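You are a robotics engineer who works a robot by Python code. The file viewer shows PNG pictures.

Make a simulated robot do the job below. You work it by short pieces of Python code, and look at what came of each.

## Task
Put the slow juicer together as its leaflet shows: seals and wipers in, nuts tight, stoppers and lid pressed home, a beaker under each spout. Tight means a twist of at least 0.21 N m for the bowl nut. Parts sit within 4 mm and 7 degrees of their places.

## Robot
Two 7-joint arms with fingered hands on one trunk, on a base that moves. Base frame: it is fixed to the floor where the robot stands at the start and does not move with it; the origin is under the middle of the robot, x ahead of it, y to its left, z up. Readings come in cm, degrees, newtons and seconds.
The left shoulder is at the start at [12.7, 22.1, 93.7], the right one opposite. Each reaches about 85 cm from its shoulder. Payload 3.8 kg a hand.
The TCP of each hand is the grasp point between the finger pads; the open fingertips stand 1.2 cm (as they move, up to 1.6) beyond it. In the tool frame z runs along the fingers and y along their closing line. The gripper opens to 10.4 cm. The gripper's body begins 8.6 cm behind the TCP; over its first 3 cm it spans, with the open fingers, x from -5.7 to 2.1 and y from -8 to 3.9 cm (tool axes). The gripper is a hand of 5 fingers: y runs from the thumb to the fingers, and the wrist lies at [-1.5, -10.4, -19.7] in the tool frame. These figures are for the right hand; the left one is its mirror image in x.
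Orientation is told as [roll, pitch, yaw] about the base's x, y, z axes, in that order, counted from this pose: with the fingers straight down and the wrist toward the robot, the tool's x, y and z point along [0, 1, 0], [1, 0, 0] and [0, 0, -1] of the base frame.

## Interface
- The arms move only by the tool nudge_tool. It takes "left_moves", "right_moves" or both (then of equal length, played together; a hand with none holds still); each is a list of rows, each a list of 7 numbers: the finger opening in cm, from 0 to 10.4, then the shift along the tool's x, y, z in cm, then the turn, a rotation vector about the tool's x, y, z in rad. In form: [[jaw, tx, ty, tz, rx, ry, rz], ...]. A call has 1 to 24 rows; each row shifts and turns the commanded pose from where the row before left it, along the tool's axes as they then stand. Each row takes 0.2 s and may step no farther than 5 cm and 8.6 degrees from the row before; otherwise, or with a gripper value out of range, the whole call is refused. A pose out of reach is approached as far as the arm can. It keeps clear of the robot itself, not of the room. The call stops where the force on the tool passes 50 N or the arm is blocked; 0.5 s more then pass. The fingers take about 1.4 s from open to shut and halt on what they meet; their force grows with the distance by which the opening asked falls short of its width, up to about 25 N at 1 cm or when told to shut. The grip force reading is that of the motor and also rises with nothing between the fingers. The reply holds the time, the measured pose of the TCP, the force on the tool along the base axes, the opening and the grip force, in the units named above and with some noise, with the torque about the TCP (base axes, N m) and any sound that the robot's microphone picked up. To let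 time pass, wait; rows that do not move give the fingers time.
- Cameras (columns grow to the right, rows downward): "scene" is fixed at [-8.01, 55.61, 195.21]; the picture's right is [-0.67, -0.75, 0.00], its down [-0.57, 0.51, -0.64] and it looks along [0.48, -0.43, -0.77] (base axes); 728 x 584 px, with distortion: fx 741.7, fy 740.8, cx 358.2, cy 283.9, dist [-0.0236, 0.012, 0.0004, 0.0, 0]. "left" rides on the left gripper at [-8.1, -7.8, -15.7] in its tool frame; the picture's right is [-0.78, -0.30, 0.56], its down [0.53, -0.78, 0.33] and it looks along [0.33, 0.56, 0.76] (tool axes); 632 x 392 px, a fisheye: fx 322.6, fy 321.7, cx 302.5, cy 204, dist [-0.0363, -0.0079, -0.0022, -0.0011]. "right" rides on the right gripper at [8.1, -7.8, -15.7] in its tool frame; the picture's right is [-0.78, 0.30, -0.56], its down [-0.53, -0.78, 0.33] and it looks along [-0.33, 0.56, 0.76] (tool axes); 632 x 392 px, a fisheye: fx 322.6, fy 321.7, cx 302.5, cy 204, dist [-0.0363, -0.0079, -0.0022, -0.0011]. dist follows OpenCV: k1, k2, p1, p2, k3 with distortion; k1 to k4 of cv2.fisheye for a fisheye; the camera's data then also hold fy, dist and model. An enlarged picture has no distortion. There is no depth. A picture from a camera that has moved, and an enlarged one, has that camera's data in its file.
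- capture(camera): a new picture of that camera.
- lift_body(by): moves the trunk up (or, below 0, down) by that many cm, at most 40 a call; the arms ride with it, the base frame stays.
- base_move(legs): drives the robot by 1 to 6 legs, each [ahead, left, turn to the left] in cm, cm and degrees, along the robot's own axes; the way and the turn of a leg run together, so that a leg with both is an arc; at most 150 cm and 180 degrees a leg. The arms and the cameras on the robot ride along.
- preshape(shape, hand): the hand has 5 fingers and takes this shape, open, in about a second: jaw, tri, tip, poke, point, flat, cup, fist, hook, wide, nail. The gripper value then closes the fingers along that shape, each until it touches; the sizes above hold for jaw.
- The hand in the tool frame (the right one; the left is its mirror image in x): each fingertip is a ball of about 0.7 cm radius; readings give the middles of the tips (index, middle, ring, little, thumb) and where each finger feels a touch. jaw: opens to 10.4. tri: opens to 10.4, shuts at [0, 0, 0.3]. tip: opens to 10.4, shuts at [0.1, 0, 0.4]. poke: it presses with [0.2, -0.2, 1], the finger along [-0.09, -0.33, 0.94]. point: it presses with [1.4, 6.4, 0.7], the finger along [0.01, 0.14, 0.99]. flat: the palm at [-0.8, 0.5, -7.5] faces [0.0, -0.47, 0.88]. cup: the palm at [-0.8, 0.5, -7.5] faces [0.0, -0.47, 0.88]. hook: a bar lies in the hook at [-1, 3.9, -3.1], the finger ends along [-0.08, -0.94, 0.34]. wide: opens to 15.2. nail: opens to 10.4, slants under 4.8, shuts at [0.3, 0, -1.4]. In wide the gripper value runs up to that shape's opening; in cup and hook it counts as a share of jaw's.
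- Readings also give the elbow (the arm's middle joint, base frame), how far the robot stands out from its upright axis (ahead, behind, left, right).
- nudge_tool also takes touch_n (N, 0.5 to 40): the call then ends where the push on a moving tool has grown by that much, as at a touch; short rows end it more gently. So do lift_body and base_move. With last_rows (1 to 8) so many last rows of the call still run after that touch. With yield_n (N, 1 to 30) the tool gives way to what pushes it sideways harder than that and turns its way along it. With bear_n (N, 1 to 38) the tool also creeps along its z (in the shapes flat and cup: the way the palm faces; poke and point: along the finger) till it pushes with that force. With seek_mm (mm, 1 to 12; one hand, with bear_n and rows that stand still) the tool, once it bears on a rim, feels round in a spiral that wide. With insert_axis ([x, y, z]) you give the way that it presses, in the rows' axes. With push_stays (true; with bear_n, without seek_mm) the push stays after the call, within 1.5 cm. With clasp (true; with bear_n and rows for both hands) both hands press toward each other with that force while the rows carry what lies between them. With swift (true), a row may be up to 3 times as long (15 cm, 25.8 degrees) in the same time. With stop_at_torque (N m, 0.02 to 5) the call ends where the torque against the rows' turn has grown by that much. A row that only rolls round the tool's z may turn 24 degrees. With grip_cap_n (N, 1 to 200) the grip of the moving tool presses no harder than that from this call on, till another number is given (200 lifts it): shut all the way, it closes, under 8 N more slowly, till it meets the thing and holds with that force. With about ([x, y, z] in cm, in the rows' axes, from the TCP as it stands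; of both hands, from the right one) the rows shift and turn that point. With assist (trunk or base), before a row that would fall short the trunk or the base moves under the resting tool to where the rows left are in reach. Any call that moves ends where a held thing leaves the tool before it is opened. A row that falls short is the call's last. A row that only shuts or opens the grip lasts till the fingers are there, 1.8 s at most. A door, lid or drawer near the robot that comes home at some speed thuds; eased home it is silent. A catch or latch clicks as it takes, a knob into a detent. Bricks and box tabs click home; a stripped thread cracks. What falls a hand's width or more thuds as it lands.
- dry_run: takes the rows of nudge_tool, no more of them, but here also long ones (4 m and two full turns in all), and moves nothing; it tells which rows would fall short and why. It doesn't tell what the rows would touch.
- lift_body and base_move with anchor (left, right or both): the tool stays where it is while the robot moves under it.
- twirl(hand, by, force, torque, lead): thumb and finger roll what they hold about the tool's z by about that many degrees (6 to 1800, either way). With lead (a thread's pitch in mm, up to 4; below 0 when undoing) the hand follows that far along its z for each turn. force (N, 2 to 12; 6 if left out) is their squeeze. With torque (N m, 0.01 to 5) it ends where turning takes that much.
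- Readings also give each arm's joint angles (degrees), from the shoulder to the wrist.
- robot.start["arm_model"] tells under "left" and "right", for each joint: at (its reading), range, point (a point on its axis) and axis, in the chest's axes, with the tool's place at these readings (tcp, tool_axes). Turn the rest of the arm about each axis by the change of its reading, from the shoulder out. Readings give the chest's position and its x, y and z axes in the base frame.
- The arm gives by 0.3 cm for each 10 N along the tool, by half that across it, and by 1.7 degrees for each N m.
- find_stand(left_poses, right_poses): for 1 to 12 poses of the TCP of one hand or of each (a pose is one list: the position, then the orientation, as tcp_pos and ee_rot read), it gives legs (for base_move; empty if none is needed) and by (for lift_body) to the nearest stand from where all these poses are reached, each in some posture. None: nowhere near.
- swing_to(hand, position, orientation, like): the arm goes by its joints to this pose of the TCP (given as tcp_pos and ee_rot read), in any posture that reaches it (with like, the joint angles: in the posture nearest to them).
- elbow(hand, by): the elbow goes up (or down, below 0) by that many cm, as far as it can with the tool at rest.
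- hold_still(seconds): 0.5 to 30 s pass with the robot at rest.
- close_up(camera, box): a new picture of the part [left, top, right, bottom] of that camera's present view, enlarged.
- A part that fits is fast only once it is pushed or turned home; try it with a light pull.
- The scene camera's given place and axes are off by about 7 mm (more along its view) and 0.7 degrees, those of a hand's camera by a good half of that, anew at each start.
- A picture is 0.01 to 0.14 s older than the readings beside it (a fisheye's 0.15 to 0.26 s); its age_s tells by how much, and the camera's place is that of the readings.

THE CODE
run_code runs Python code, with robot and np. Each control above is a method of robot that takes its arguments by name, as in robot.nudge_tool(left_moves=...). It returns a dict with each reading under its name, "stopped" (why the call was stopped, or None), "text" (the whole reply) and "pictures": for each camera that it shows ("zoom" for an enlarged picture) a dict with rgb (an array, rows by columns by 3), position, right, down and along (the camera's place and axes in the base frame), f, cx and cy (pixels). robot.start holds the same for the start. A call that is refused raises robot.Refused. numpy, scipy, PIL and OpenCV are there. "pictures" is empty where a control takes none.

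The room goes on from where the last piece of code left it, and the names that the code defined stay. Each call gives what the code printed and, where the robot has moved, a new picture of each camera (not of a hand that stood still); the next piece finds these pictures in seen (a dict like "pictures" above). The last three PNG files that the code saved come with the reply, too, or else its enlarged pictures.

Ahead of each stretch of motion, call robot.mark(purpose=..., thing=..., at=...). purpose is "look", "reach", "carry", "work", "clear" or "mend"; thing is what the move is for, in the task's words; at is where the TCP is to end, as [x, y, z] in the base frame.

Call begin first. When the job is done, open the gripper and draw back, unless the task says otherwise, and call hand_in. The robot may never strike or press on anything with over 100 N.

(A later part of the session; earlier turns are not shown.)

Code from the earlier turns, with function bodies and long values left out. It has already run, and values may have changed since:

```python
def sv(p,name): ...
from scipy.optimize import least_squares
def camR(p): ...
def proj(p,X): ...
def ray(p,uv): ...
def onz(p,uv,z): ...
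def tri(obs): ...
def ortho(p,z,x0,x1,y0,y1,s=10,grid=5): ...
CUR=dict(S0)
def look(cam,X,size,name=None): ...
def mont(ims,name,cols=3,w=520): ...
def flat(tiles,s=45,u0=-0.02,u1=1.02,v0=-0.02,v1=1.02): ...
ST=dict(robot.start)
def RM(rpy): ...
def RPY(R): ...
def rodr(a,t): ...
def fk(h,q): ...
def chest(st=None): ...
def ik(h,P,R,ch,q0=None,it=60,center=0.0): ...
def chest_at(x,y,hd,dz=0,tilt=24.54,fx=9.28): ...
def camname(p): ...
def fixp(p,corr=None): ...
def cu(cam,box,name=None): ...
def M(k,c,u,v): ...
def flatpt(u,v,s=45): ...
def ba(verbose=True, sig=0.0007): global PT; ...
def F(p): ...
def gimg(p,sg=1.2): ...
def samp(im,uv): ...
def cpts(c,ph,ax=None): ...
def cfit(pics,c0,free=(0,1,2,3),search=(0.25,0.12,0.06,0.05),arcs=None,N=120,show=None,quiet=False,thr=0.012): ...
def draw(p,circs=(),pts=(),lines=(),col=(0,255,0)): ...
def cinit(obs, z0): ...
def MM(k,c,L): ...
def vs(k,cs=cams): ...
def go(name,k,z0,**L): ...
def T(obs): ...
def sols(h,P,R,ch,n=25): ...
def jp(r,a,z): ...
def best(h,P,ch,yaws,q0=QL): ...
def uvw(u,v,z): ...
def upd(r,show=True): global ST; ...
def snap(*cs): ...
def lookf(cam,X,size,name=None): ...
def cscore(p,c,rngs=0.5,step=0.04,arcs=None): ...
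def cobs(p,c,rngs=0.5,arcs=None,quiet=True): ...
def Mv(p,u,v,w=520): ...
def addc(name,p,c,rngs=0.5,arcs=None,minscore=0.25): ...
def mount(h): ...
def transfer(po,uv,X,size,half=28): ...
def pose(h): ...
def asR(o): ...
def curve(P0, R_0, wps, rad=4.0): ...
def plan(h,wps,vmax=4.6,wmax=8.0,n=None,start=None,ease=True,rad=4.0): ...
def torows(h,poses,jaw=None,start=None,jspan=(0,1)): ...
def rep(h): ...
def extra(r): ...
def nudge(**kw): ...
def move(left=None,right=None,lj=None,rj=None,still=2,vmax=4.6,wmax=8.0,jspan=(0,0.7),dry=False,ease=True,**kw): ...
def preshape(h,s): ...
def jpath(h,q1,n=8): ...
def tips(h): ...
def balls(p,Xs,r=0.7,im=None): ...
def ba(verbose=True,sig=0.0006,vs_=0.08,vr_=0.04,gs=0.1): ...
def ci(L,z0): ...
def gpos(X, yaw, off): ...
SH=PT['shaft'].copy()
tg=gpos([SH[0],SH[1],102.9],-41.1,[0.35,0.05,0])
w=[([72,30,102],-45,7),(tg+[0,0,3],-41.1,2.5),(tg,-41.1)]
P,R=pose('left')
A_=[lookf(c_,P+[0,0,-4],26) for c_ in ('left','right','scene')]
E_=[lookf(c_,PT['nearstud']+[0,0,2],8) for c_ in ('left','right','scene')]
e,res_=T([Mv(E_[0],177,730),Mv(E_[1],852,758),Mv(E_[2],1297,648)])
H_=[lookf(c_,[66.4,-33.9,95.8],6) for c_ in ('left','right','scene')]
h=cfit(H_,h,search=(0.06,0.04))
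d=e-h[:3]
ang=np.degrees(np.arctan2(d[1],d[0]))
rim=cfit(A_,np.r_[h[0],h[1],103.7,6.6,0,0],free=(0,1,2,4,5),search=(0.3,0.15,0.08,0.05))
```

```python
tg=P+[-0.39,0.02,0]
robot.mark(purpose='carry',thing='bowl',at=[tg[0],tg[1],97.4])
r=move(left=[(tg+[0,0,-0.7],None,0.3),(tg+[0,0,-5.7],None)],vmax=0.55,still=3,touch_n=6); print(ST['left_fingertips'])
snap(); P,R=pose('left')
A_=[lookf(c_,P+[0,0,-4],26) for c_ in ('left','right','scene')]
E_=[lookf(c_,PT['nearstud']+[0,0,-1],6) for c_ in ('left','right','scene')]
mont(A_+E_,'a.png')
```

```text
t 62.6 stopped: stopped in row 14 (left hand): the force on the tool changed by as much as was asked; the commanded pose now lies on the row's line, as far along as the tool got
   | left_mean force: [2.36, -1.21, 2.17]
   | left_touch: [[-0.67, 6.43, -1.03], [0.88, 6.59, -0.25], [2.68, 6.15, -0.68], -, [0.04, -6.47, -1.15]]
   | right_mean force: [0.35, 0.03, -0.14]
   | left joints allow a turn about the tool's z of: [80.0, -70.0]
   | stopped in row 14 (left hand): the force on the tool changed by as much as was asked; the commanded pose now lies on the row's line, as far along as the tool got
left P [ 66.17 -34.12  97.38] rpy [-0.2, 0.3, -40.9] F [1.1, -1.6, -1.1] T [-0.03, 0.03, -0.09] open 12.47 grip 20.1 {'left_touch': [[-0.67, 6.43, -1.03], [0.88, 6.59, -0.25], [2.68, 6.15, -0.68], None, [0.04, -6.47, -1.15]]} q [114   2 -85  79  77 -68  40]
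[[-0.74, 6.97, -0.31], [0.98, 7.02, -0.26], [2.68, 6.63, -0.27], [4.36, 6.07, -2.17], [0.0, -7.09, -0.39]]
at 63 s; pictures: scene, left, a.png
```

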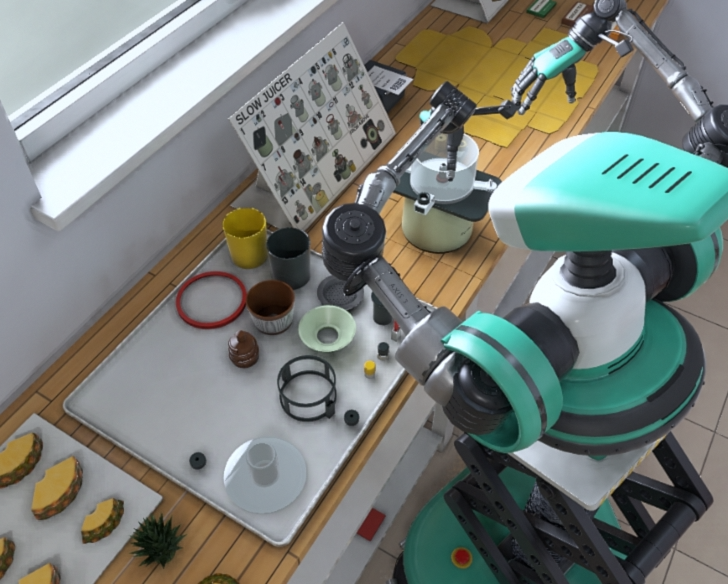

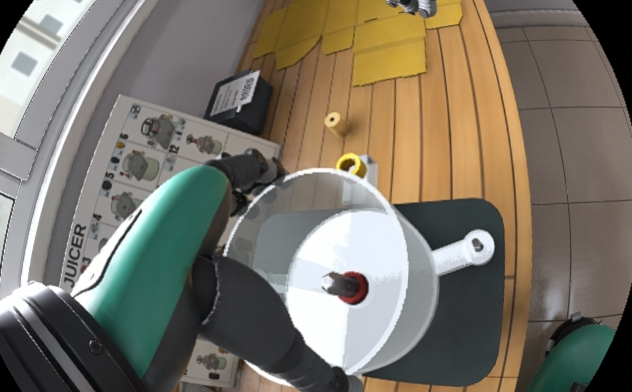

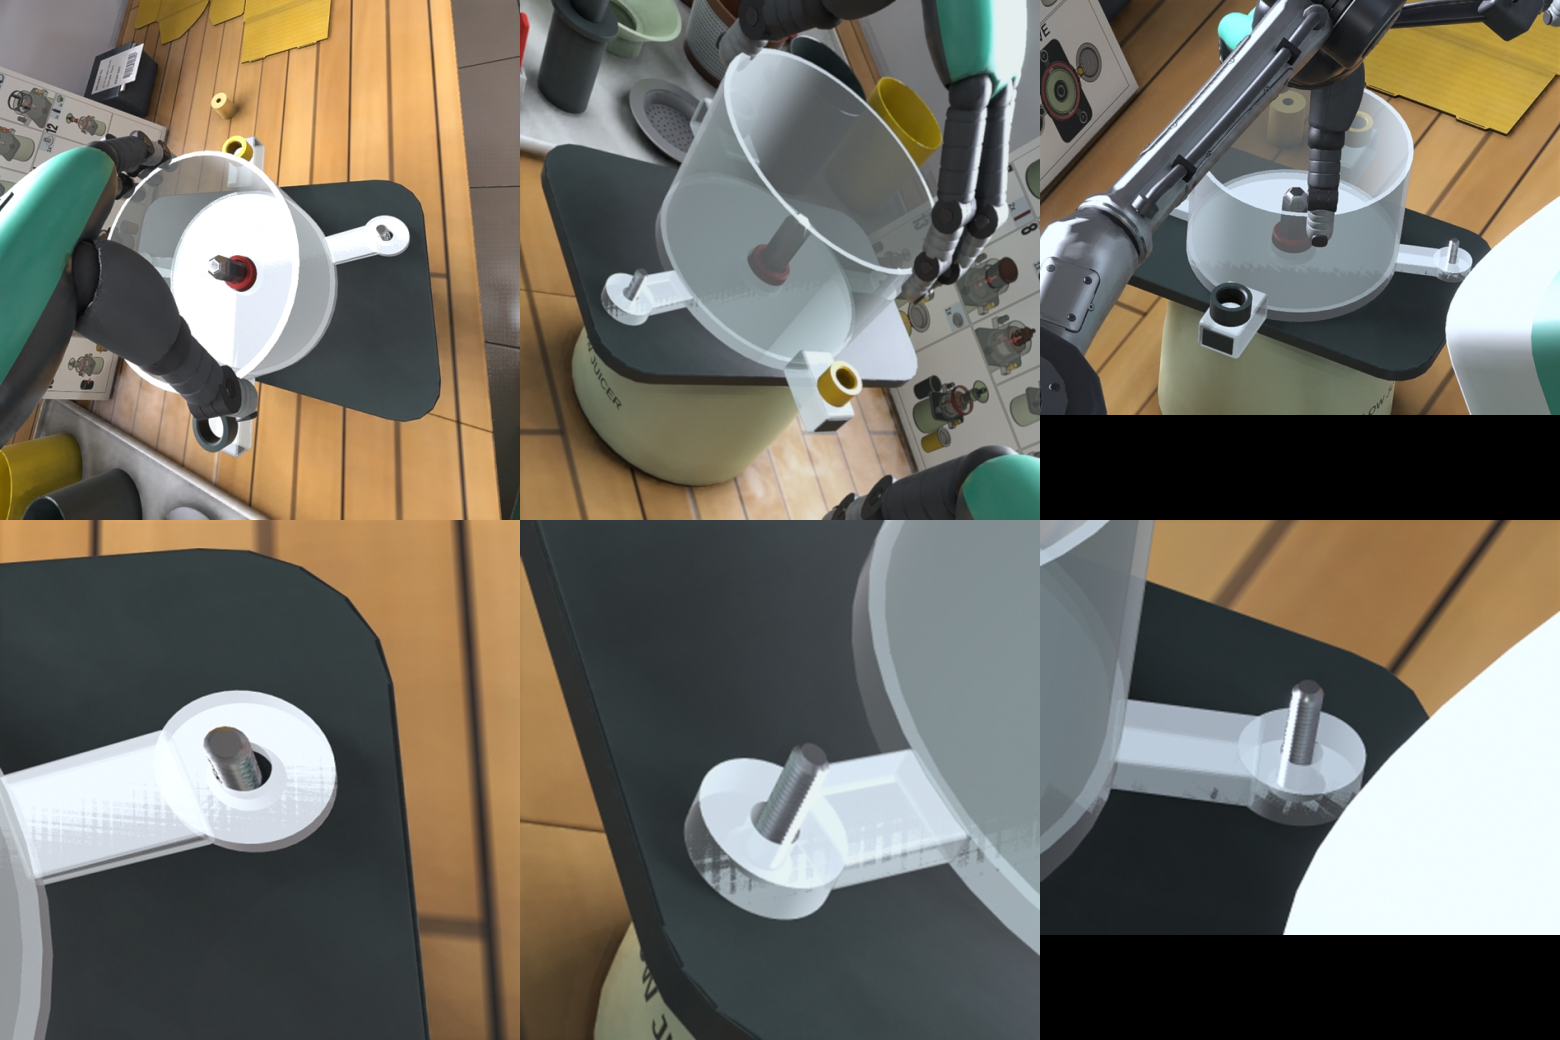

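```python
for y in (-20,-30,-40,-50,-60,-70):
    print(y,*ik('right',[58.4,-39.85,92.6],RM([0,0,y]),chest(),[118,60,-80,130,70,-90,60],center=1)[:3],*ik('right',[58.4,-39.85,100],RM([0,0,y]),chest(),[118,60,-80,130,70,-90,60],center=1)[1:3])
robot.mark(purpose='clear',thing='bowl',at=[65,-30,104])
r=nudge(left_moves=[[15.2,0,0,0,0,0,0],[15.2,0,0,-0.6,0,0,0],[15.2,0,0,-2,0,0,0],[15.2,0,-0.7,-2.6,0,0,0],[15.2,0,-1.5,-2,0,0,0]])
preshape('left','tip')
snap(); pn2=lookf('scene',PT['nut2'],5); c,s=cobs(pn2,np.r_[PT['nut2'],0.32],0.5); print(c,s)
A_=[lookf(c_,SH,26) for c_ in ('left','right','scene')]; F_=[lookf(c_,PT['farstud'],5) for c_ in ('left','right','scene')]
mont(A_+[draw(p,pts=[PT['farstud']]) for p in F_],'a.png')
```

```text
-20 [110.99  77.45 -85.31 138.82  63.41 -90.42  79.6 ] 0.00418228857670794 5.1799005452374445 0.003251387621781482 10.216218406801943
-30 [116.11  73.15 -90.81 137.7   63.49 -96.75  91.  ] 0.004026165497151563 6.301555150772884 0.0035115213315136807 11.27208719010008
-40 [ 122.02   68.59  -97.26  135.76   65.64 -101.77  102.34] 0.004105181941205792 8.236179390723748 0.003639388685089709 9.488111211488743
-50 [ 128.05   63.81 -103.96  133.13   69.7  -105.21  113.54] 0.004029484213315619 9.785323609179997 0.0035065335972054358 8.265683549563164
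-60 [ 136.47   58.27 -113.35  129.92   76.24 -105.68  124.66] 0.003839672379172239 9.31854227974435 0.0028711348185711232 8.444070069473753
-70 [ 145.46   51.42 -123.72  126.28   84.79 -103.21  134.76] 0.0036556320637228007 11.785437569719178 0.0027549585420874254 7.541576612975646
t 65.3 stopped: None
   | left joints allow a turn about the tool's z of: [80.0, -70.0]
left P [ 64.3  -32.62 104.69] rpy [-0.1, 0.3, -40.7] F [-0.8, 0.2, 0.3] T [0.02, 0.03, -0.02] open 15.18 grip 0.1 {} q [120   3 -79  80  82 -75  39]
t 66.2 stopped: None
9.13 [[0.0, 5.89, 0.29], [0.95, -0.3, -4.6], [2.45, -0.53, -5.23], [3.71, -0.78, -5.46], [-0.12, -5.91, 0.08]]
[54.06 37.63 78.4   0.32] 0.6597184
at 68 s; pictures: scene, left, a.png
```

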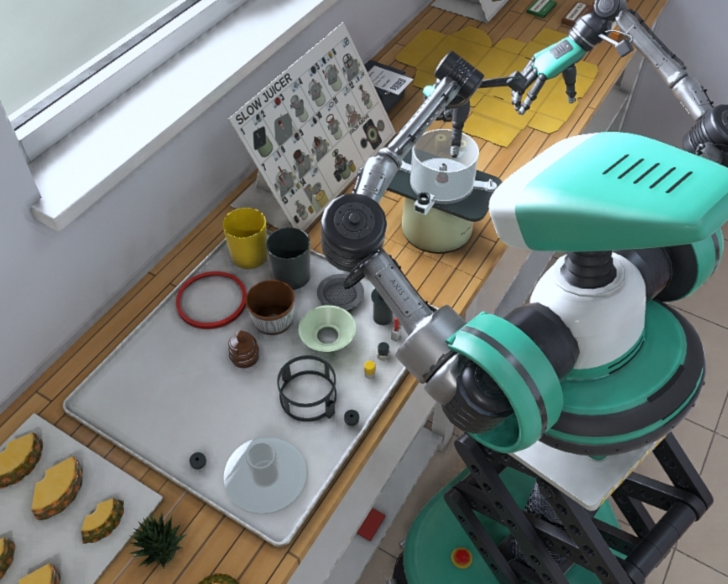

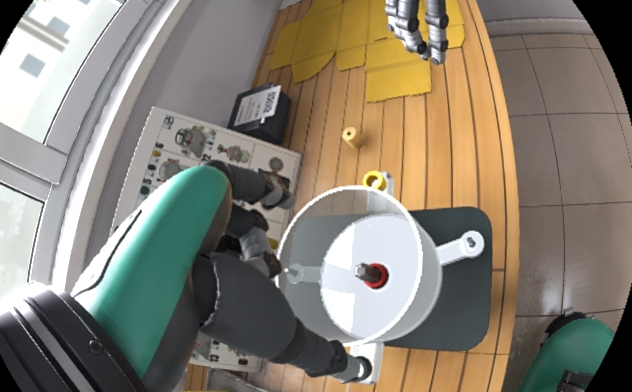

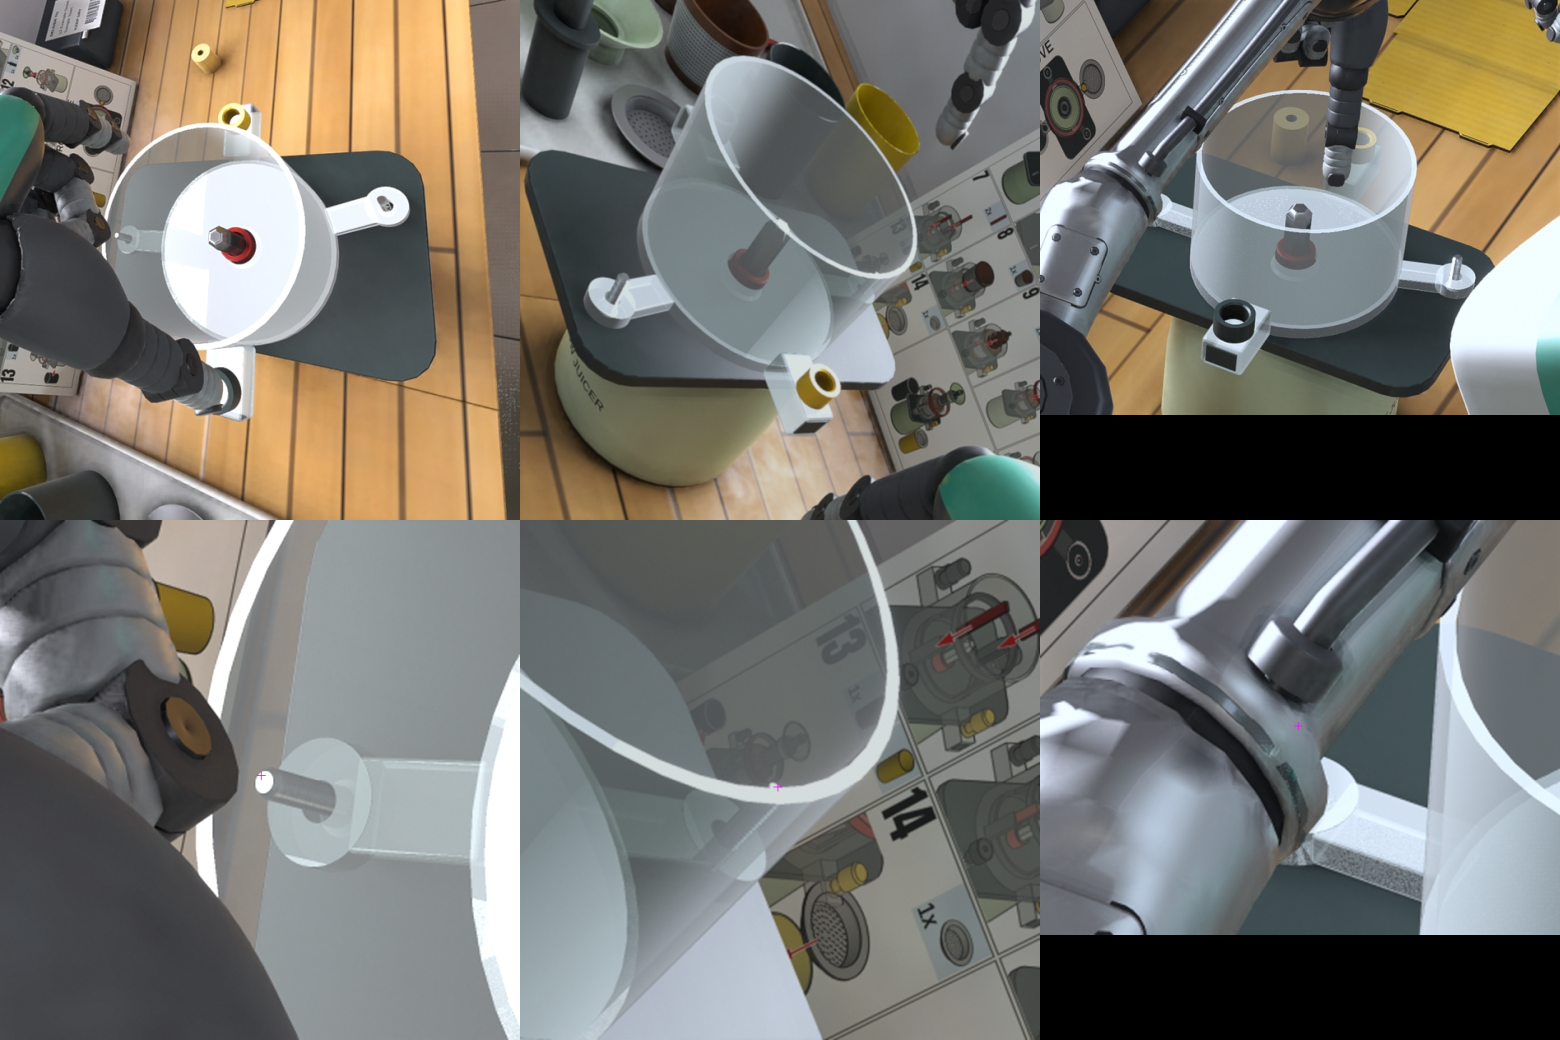

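```python
N2=c[:3].copy()
robot.mark(purpose='reach',thing='bowl nut',at=[N2[0],N2[1],78.15])
tg=np.r_[N2[:2],80.6]
r=move(left=[([60,10,102],-38,12),(tg+[0,-1,9],-35,5),(tg,-35)],lj=4.2,vmax=4.4,still=4); print(ST['left_fingertips'])
snap('left'); p=lookf('left',N2,5); c,s=cobs(p,np.r_[N2,0.32],0.6); P,R=pose('left'); print(c,s,'tool',R.T@(c[:3]-P),mount('left')[0]); sv(draw(p,[c,np.r_[c[:3],1.3]]),'a.png')
```

```text
t 73.0 stopped: None
   | left_mean force: [0.02, -0.16, -0.19]
   | right_mean force: [0.2, 0.32, -0.17]
   | left joints allow a turn about the tool's z of: [130.0, -200.0]
left P [54.34 37.6  80.44] rpy [-0.4, 0.0, -35.1] F [-0.2, 0.3, 0.2] T [0.0, -0.01, -0.02] open 3.93 grip 0.0 {} q [ 95 106 -94  96 123 -55 -60]
[[0.03, 2.85, 0.45], [0.94, -0.43, -4.65], [2.49, -0.73, -5.5], [3.69, -0.86, -6.17], [0.0, -2.91, 0.31]]
[54.03 37.56 78.4   0.32] 0.54412025 tool [-0.2  -0.23  2.04] [ -8.18  -7.7  -15.45]
at 73 s; pictures: scene, left, a.png
```

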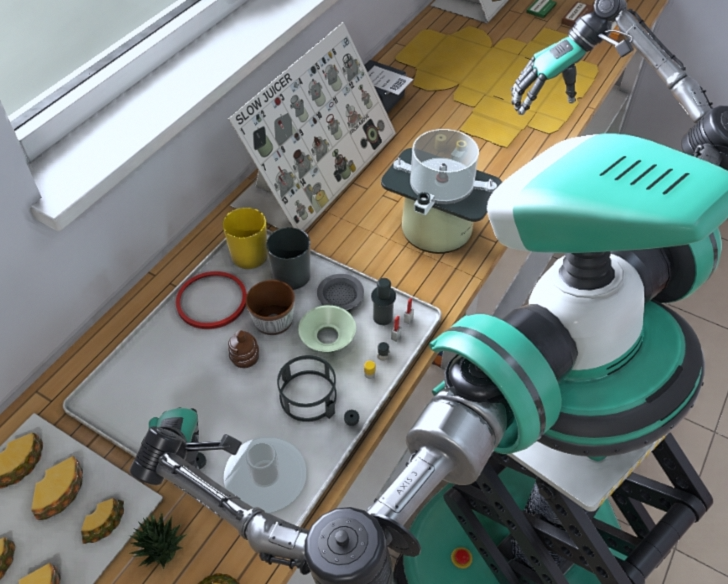

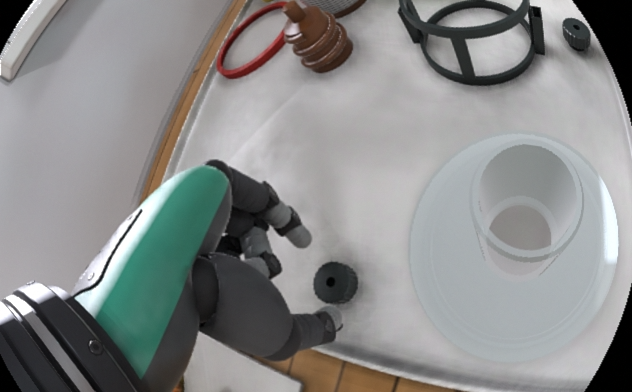

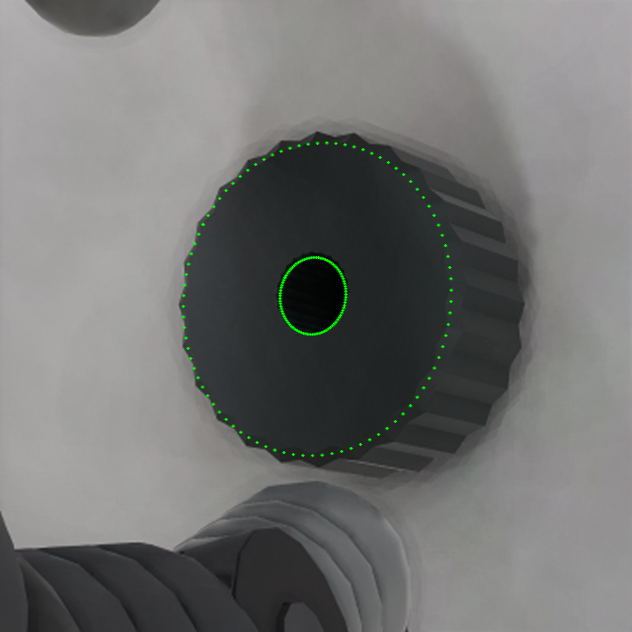

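```python
MOUNT={'left':np.array([-8.1,-7.75,-15.6]),'right':np.array([8.18,-7.77,-15.6])}
def cpose(h):
    R=RM(ST[h+'_ee_rot']); return np.array(CUR[h]['position'])-R@MOUNT[h],R
def intool(h,X): P,R=cpose(h); return R.T@(np.array(X)[:3]-P)
def down_close(h,dx,dy,dz,j,cap,n=4,nclose=4,jend=0,**kw):
    fr=np.array([0.45,0.35,0.2]+[0]*(n-3)); fz=np.array([0.2,0.33,0.32,0.15]) if n==4 else np.r_[0.5,np.ones(n-2),0.5]/(n-1)
    rows=[[j,dx*a,dy*a,dz*b,0,0,0] for a,b in zip(fr,fz)]+[[j,0,0,0,0,0,0]]+[[jend,0,0,0,0,0,0]]*nclose
    r=nudge(**{h+'_moves':rows},grip_cap_n=cap,**kw); print(ST[h+'_fingertips']); return r
r=down_close('left',-0.19,-0.3,2.25,4.0,14)
snap('left'); P,R=pose('left'); p=lookf('left',N2,5); c,s=cobs(p,np.r_[N2,0.32],0.6); print(c,s,'tool',R.T@(c[:3]-P),intool('left',c)); sv(draw(p,[c,np.r_[c[:3],1.3]]),'a.png')
```

```text
t 76.0 stopped: None
   | left_mean force: [0.07, 0.02, -0.01]
   | left_touch: [[-0.09, 1.47, 0.43], -, -, -, [0.03, -1.38, 0.26]]
   | right_mean force: [0.07, -0.03, -0.03]
   | left joints allow a turn about the tool's z of: [130.0, -200.0]
left P [54.01 37.65 78.11] rpy [-0.4, 0.0, -35.1] F [0.3, 0.1, 0.2] T [-0.04, -0.04, -0.03] open 2.3 grip 14.2 {'left_touch': [[-0.09, 1.47, 0.43], None, None, None, [0.03, -1.38, 0.26]]} q [ 94 106 -97  95 125 -52 -62]
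[[-0.06, 1.88, 0.37], [0.89, -0.29, -5.53], [2.54, -0.73, -6.29], [3.56, -0.73, -6.77], [-0.04, -1.85, 0.24]]
[54.12 37.58 78.4   0.32] 0.5116732 tool [ 0.01  0.13 -0.29] [ 0.11  0.23 -0.4 ]
at 76 s; pictures: scene, left, a.png
```

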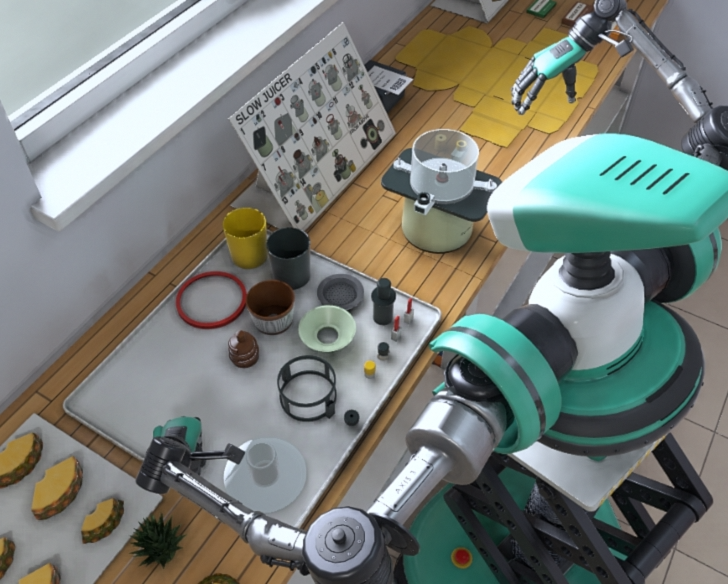

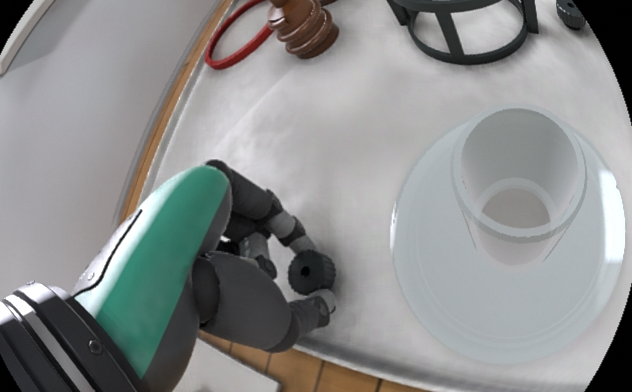

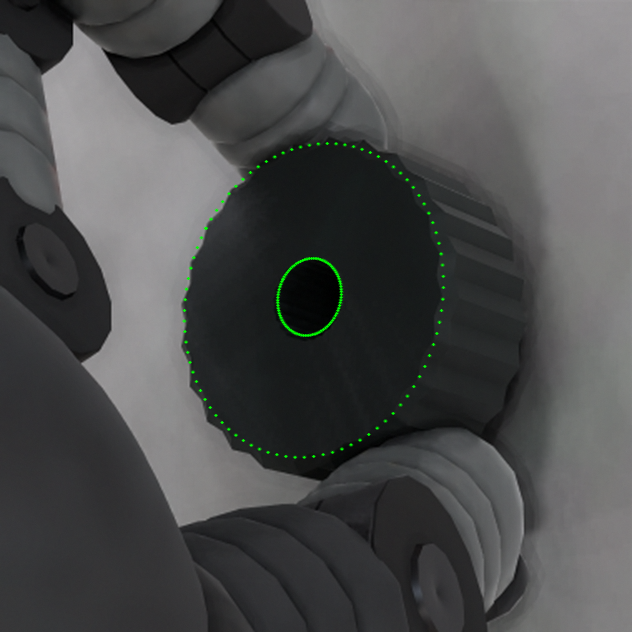

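```python
FS=PT['farstud'].copy(); NUT_IN=np.array([0.05,0.15,-0.35])
tg=gpos([FS[0],FS[1],95.2],-58,[0.05,0.15,0]); P,R=pose('left')
w=[(P+[0,0,16],-36,7),(tg+[-1,12,9],-55,6),(tg+[0,0,8],-58,3),(tg,-58)]
move(left=w,dry=True)
robot.mark(purpose='carry',thing='bowl nut',at=list(tg))
r=move(left=w,vmax=4.4,still=4); print(ST['left_fingertips'])
snap(); P,R=cpose('left'); A_=[lookf(c_,P+[0,0,-1.5],7) for c_ in ('left','right','scene')]
mont([draw(p,[np.r_[P+R@[0.11,0.23,-0.4],0.32]],[FS]) for p in A_],'a.png')
```

```text
24 rows; every row is in reach
left fingertips at the last pose, as now bent (base frame): [[76.4, -32.4, 94.6], [76.0, -30.0, 100.6], [77.2, -28.9, 101.3], [78.2, -28.3, 101.8], [74.5, -29.2, 94.7]]
t 81.3 stopped: None
   | left_touch: [[0.07, 1.53, 0.35], -, -, -, [-0.02, -1.26, 0.31]]
   | left joints allow a turn about the tool's z of: [20.0, -80.0]
left P [ 75.65 -30.8   95.06] rpy [0.0, -0.1, -58.0] F [0.0, -0.5, -0.3] T [-0.01, 0.0, 0.0] open 2.32 grip 13.8 {'left_touch': [[0.07, 1.53, 0.35], None, None, None, [-0.02, -1.26, 0.31]]} q [109  -1 -84  53  93 -61  -4]
[[-0.01, 1.81, 0.45], [0.9, -0.28, -5.94], [2.49, -0.4, -6.65], [3.7, -0.61, -7.06], [-0.07, -1.77, 0.28]]
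at 81 s; pictures: scene, left, a.png
```

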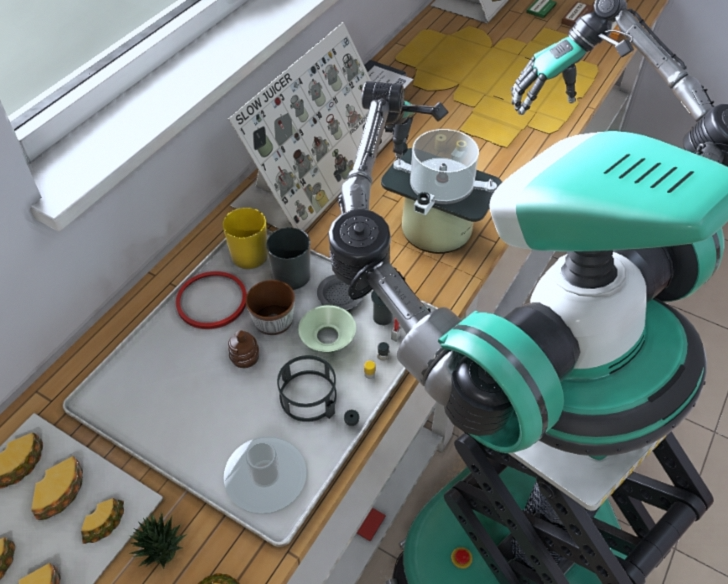

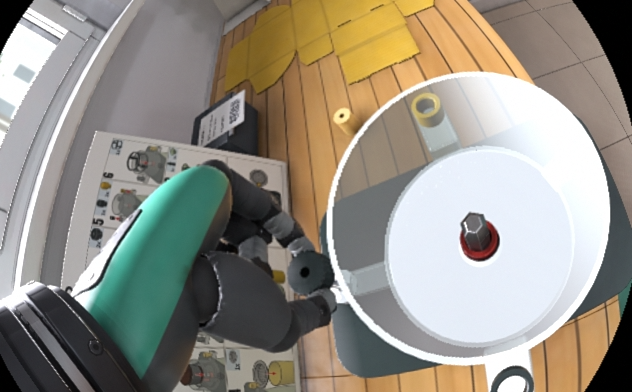

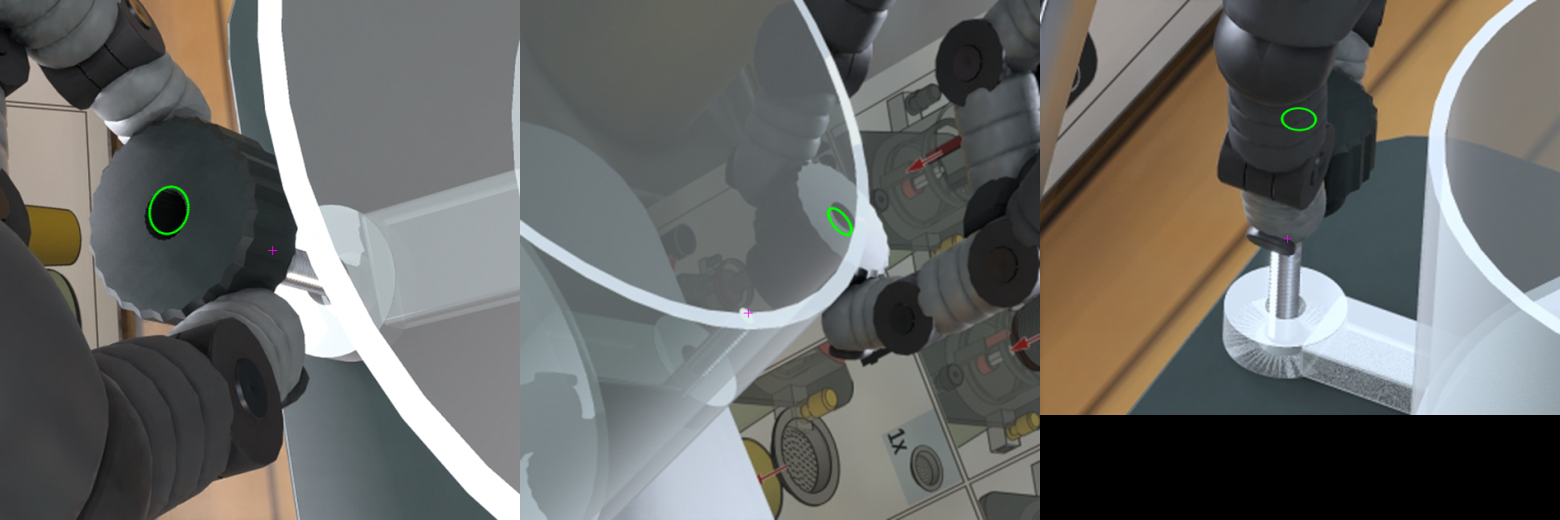

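```python
X,e_=T([Mv(A_[0],165,213),Mv(A_[1],843,217)]); print(X,e_,X-FS,intool('left',X))
c=cfit([A_[0]],np.r_[X,0.33],free=(0,1),search=(0.08,0.04))
ear_=cfit([A_[0],A_[2]],[FS[0],FS[1],90.92,1.2],free=(0,1,2),search=(0.15,0.08,0.04))
mont([draw(p,[np.r_[X,0.33],np.r_[X,1.36],np.r_[X-[0,0,1.3],1.36],ear_,np.r_[FS[:2],90.92,0.27]],[FS],[[FS,FS-[0,0,1.5]]]) for p in A_],'a.png')
```

```text
[ 75.83 -30.77  95.44] [0.02 0.02] [-0.01 -0.07  2.98] [ 0.15  0.19 -0.47]
  circle [ 75.81 -30.74  95.44   0.33] inl 1.00 120
  circle [ 75.67 -30.55  90.97   1.2 ] inl 0.92 160
at 81 s; pictures: a.png
```

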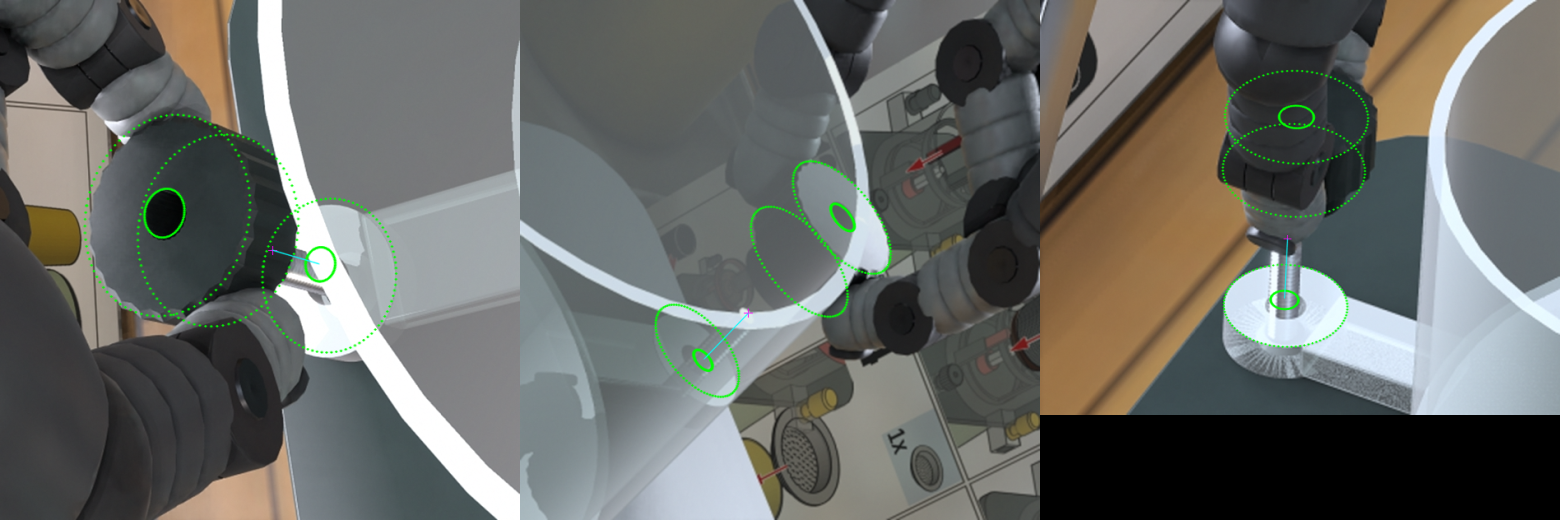

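```python
def axisfit(obs,x0):
    # vertical line through (x,y) that meets all rays
    def res(x):
        out=[]
        for p,uv in obs:
            q=F(p); d=ray(q,uv)[0]; n=np.array([d[1],-d[0]]); n/=np.linalg.norm(n); out.append(n@(x-q['position'][:2]))
        return out
    r=least_squares(res,np.array(x0[:2],float)); return r.x,r.fun
Zs=[lookf('left',FS-[0,0,0.7],2.5),lookf('right',FS-[0,0,0.5],3),lookf('scene',FS-[0,0,0.7],3)]
print(axisfit([Mv(A_[0],302,274),Mv(A_[2],1285,290),Mv(A_[1],745,313)],FS))
pn=lookf('scene',PT['nearstud'],4); pn2=lookf('right',PT['nearstud'],4); psh=lookf('left',SH,4)
mont([draw(p,pts=[FS,PT['nearstud'],SH]) for p in Zs+[pn,pn2,psh]],'a.png')
```

```text
(array([ 75.82, -30.56]), array([ 0.1 , -0.09, -0.06]))
at 81 s; pictures: a.png
```

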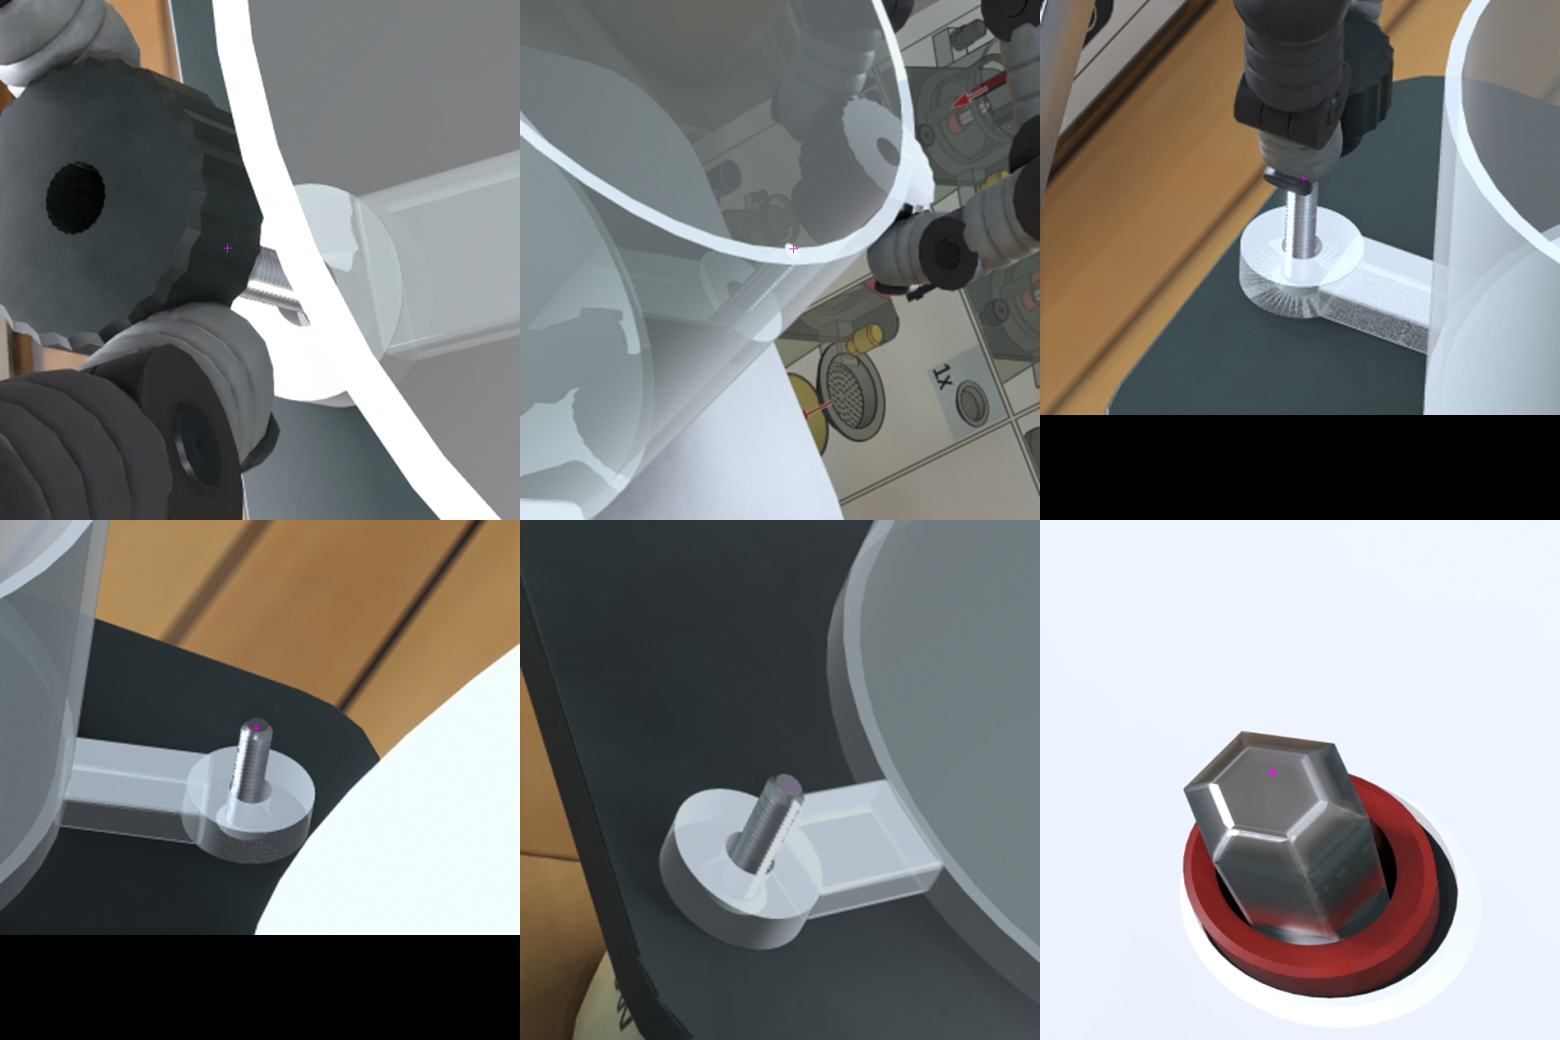

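```python
def lat(p,uvA,uvB,near):
    q=F(p); o=q['position'][:2]; D=np.linalg.norm(np.array(near[:2])-o)
    da=ray(q,uvA)[0][:2]; db=ray(q,uvB)[0][:2]; da/=np.linalg.norm(da); db/=np.linalg.norm(db); n=np.array([da[1],-da[0]])
    return n,n@(db-da)*D     # B minus A along n
def solve_lat(L):
    A=np.array([l[0] for l in L]); b=np.array([l[1] for l in L]); x=np.linalg.lstsq(A,b,rcond=None)[0]; print('lateral',A.round(2).tolist(),b,'->',x,'res',A@x-b); return x
L=[lat(A_[0],Mv(A_[0],165,213)[1],Mv(A_[0],302,274)[1],FS),lat(A_[1],Mv(A_[1],843,217)[1],Mv(A_[1],745,313)[1],FS),lat(A_[2],Mv(A_[2],1302,120)[1],Mv(A_[2],1285,290)[1],FS)]
d=solve_lat(L)
P,R=pose('left'); tg=P+[d[0],d[1],0]
robot.mark(purpose='carry',thing='bowl nut',at=[tg[0],tg[1],93.7])
r=move(left=[(tg+[0,0,-0.5],None,0.2),(tg+[0,0,-2.6],None)],vmax=0.35,still=3,touch_n=2.5); print(ST['left_fingertips'])
snap(); P,R=cpose('left'); A_=[lookf(c_,FS+[0,0,0.5],6) for c_ in ('left','right','scene')]
mont([draw(p,[np.r_[P+R@[0.15,0.19,-0.47],0.32]],[FS]) for p in A_],'a.png')
```

```text
lateral [[-0.16, -0.99], [0.8, -0.6], [-0.72, -0.7]] [-0.3  -0.08 -0.16] -> [0.05 0.25] res [ 0.05 -0.03 -0.04]
t 83.6 stopped: stopped in row 9 (left hand): the force on the tool changed by as much as was asked; the commanded pose now lies on the row's line, as far along as the tool got
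   | left_touch: [[-0.11, 1.45, 0.41], -, -, -, [0.12, -1.21, 0.2]]
   | left joints allow a turn about the tool's z of: [30.0, -80.0]
   | stopped in row 9 (left hand): the force on the tool changed by as much as was asked; the commanded pose now lies on the row's line, as far along as the tool got
left P [ 75.57 -30.55  92.75] rpy [-0.1, -0.1, -58.0] F [2.2, -3.0, -2.9] T [-0.06, -0.06, 0.01] open 2.32 grip 13.5 {'left_touch': [[-0.11, 1.45, 0.41], None, None, None, [0.12, -1.21, 0.2]]} q [107   0 -84  55  91 -59  -3]
[[0.07, 1.85, 0.37], [0.9, -0.28, -5.94], [2.49, -0.4, -6.65], [3.7, -0.61, -7.06], [0.08, -1.66, 0.19]]
at 84 s; pictures: scene, left, a.png
```

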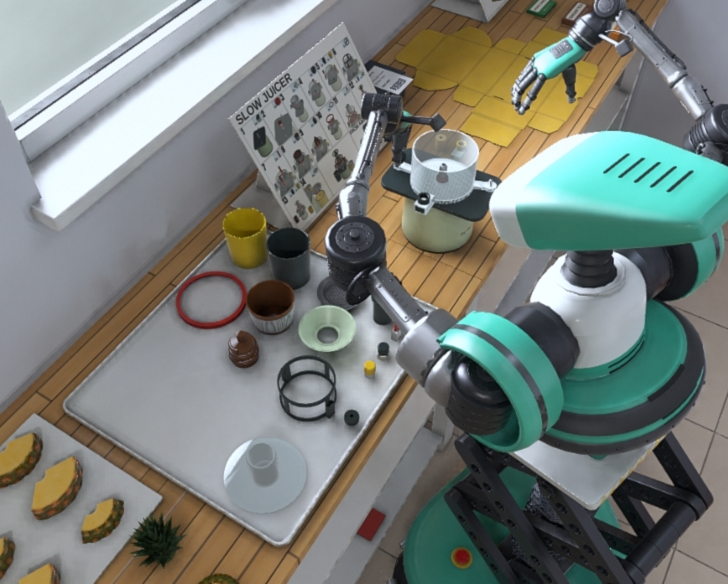

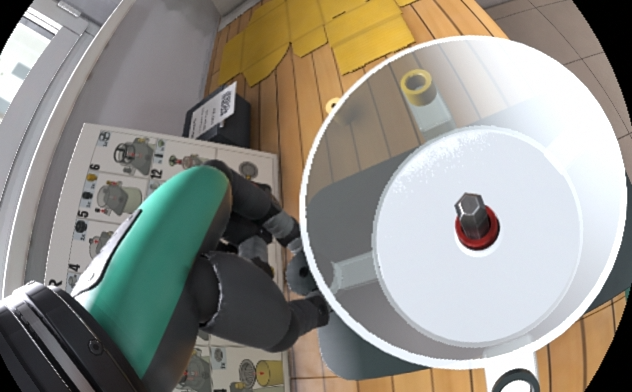

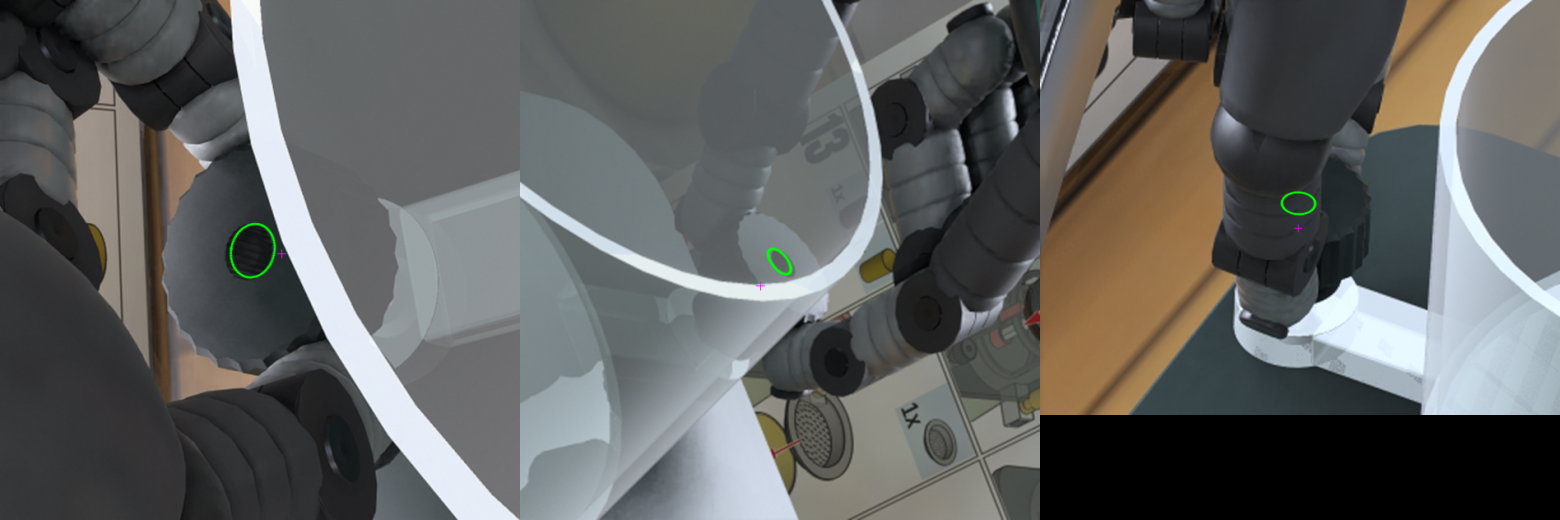

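```python
robot.mark(purpose='work',thing='bowl nut',at=[75.6,-30.6,92.5])
r=upd(robot.twirl(hand='left',by=1440,force=8,torque=0.27,lead=0.8)); extra(r); rep('left'); print(ST['left_fingertips'])
snap(); P,R=cpose('left'); A_=[lookf(c_,FS+[0,0,0.5],6) for c_ in ('left','right','scene')]
mont([draw(p,pts=[FS]) for p in A_],'a.png')
```

```text
t 142.9 stopped: None
   | fingers rolled: 1084.0
   | strokes: 30
left P [ 75.61 -30.59  92.59] rpy [0.1, -0.2, -58.0] F [-0.5, -0.4, 0.5] T [-0.02, 0.03, -0.01] open 2.65 grip 0.0 {'left_touch': [[-0.11, 1.45, 0.41], None, None, None, [0.12, -1.21, 0.2]]} q [106   0 -84  55  91 -59  -4]
[[-0.88, 2.11, 0.4], [0.91, -0.28, -5.09], [2.49, -0.56, -5.92], [3.55, -0.73, -6.49], [0.94, -1.87, 0.32]]
at 143 s; pictures: scene, left, a.png
```

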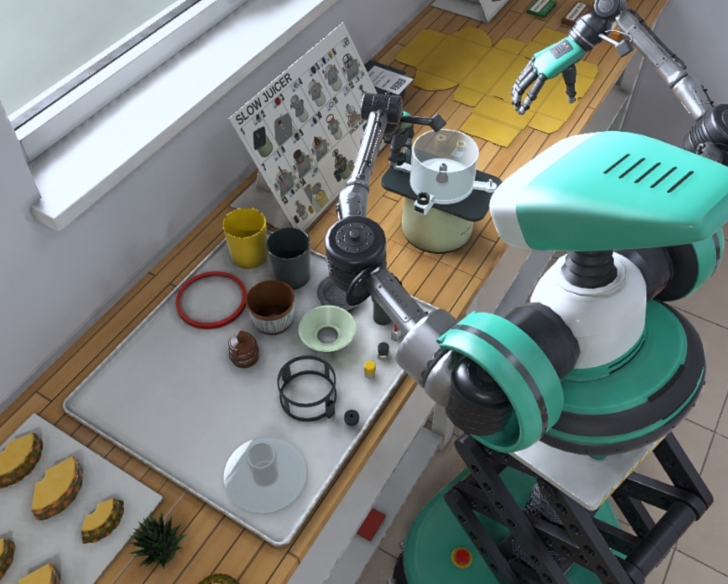

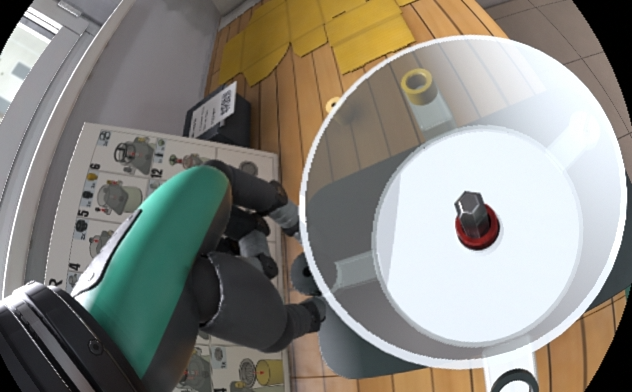

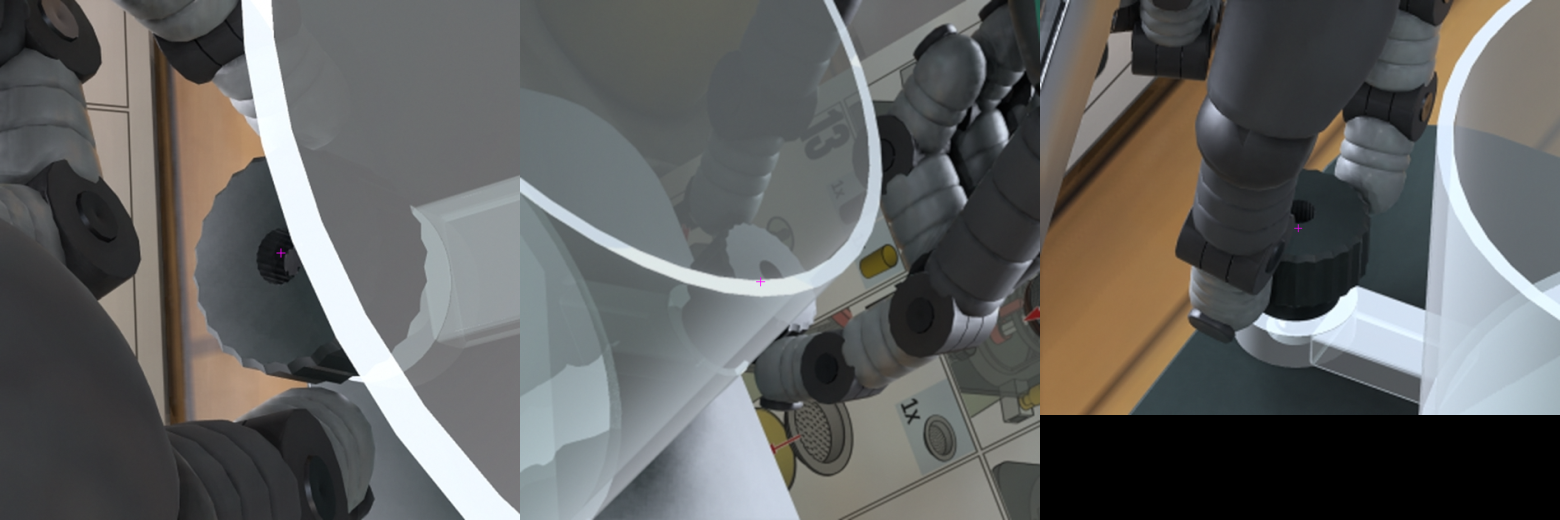

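```python
print(T([Mv(A_[0],281,255),Mv(A_[2],1301,212)]))
r=upd(robot.twirl(hand='left',by=540,force=8,torque=0.27,lead=0.8)); extra(r); rep('left'); print(ST['left_fingertips'])
snap(); P,R=cpose('left'); A_=[lookf(c_,FS+[0,0,0.5],6) for c_ in ('left','right','scene')]
mont([draw(p,pts=[FS]) for p in A_],'a.png')
```

```text
(array([ 75.6 , -30.6 ,  92.96]), array([0.1, 0.1]))
t 205.4 stopped: None
   | left_mean force: [-0.45, 0.05, 0.06]
   | right_mean force: [0.08, 0.09, 0.17]
   | fingers rolled: 245.0
   | strokes: 9
left P [ 75.63 -30.56  92.78] rpy [-0.9, 0.8, -66.9] F [0.1, 1.0, 0.7] T [-0.04, 0.01, 0.0] open 7.5 grip 0.0 {'left_touch': [[-0.11, 1.45, 0.41], None, None, None, [0.12, -1.21, 0.2]]} q [101  -4 -70  47  86 -68 -18]
[[-0.02, 4.38, 0.45], [0.85, -0.43, -4.69], [2.45, -0.65, -5.56], [3.66, -0.75, -6.22], [-0.03, -4.55, 0.24]]
at 205 s; pictures: scene, left, a.png
```

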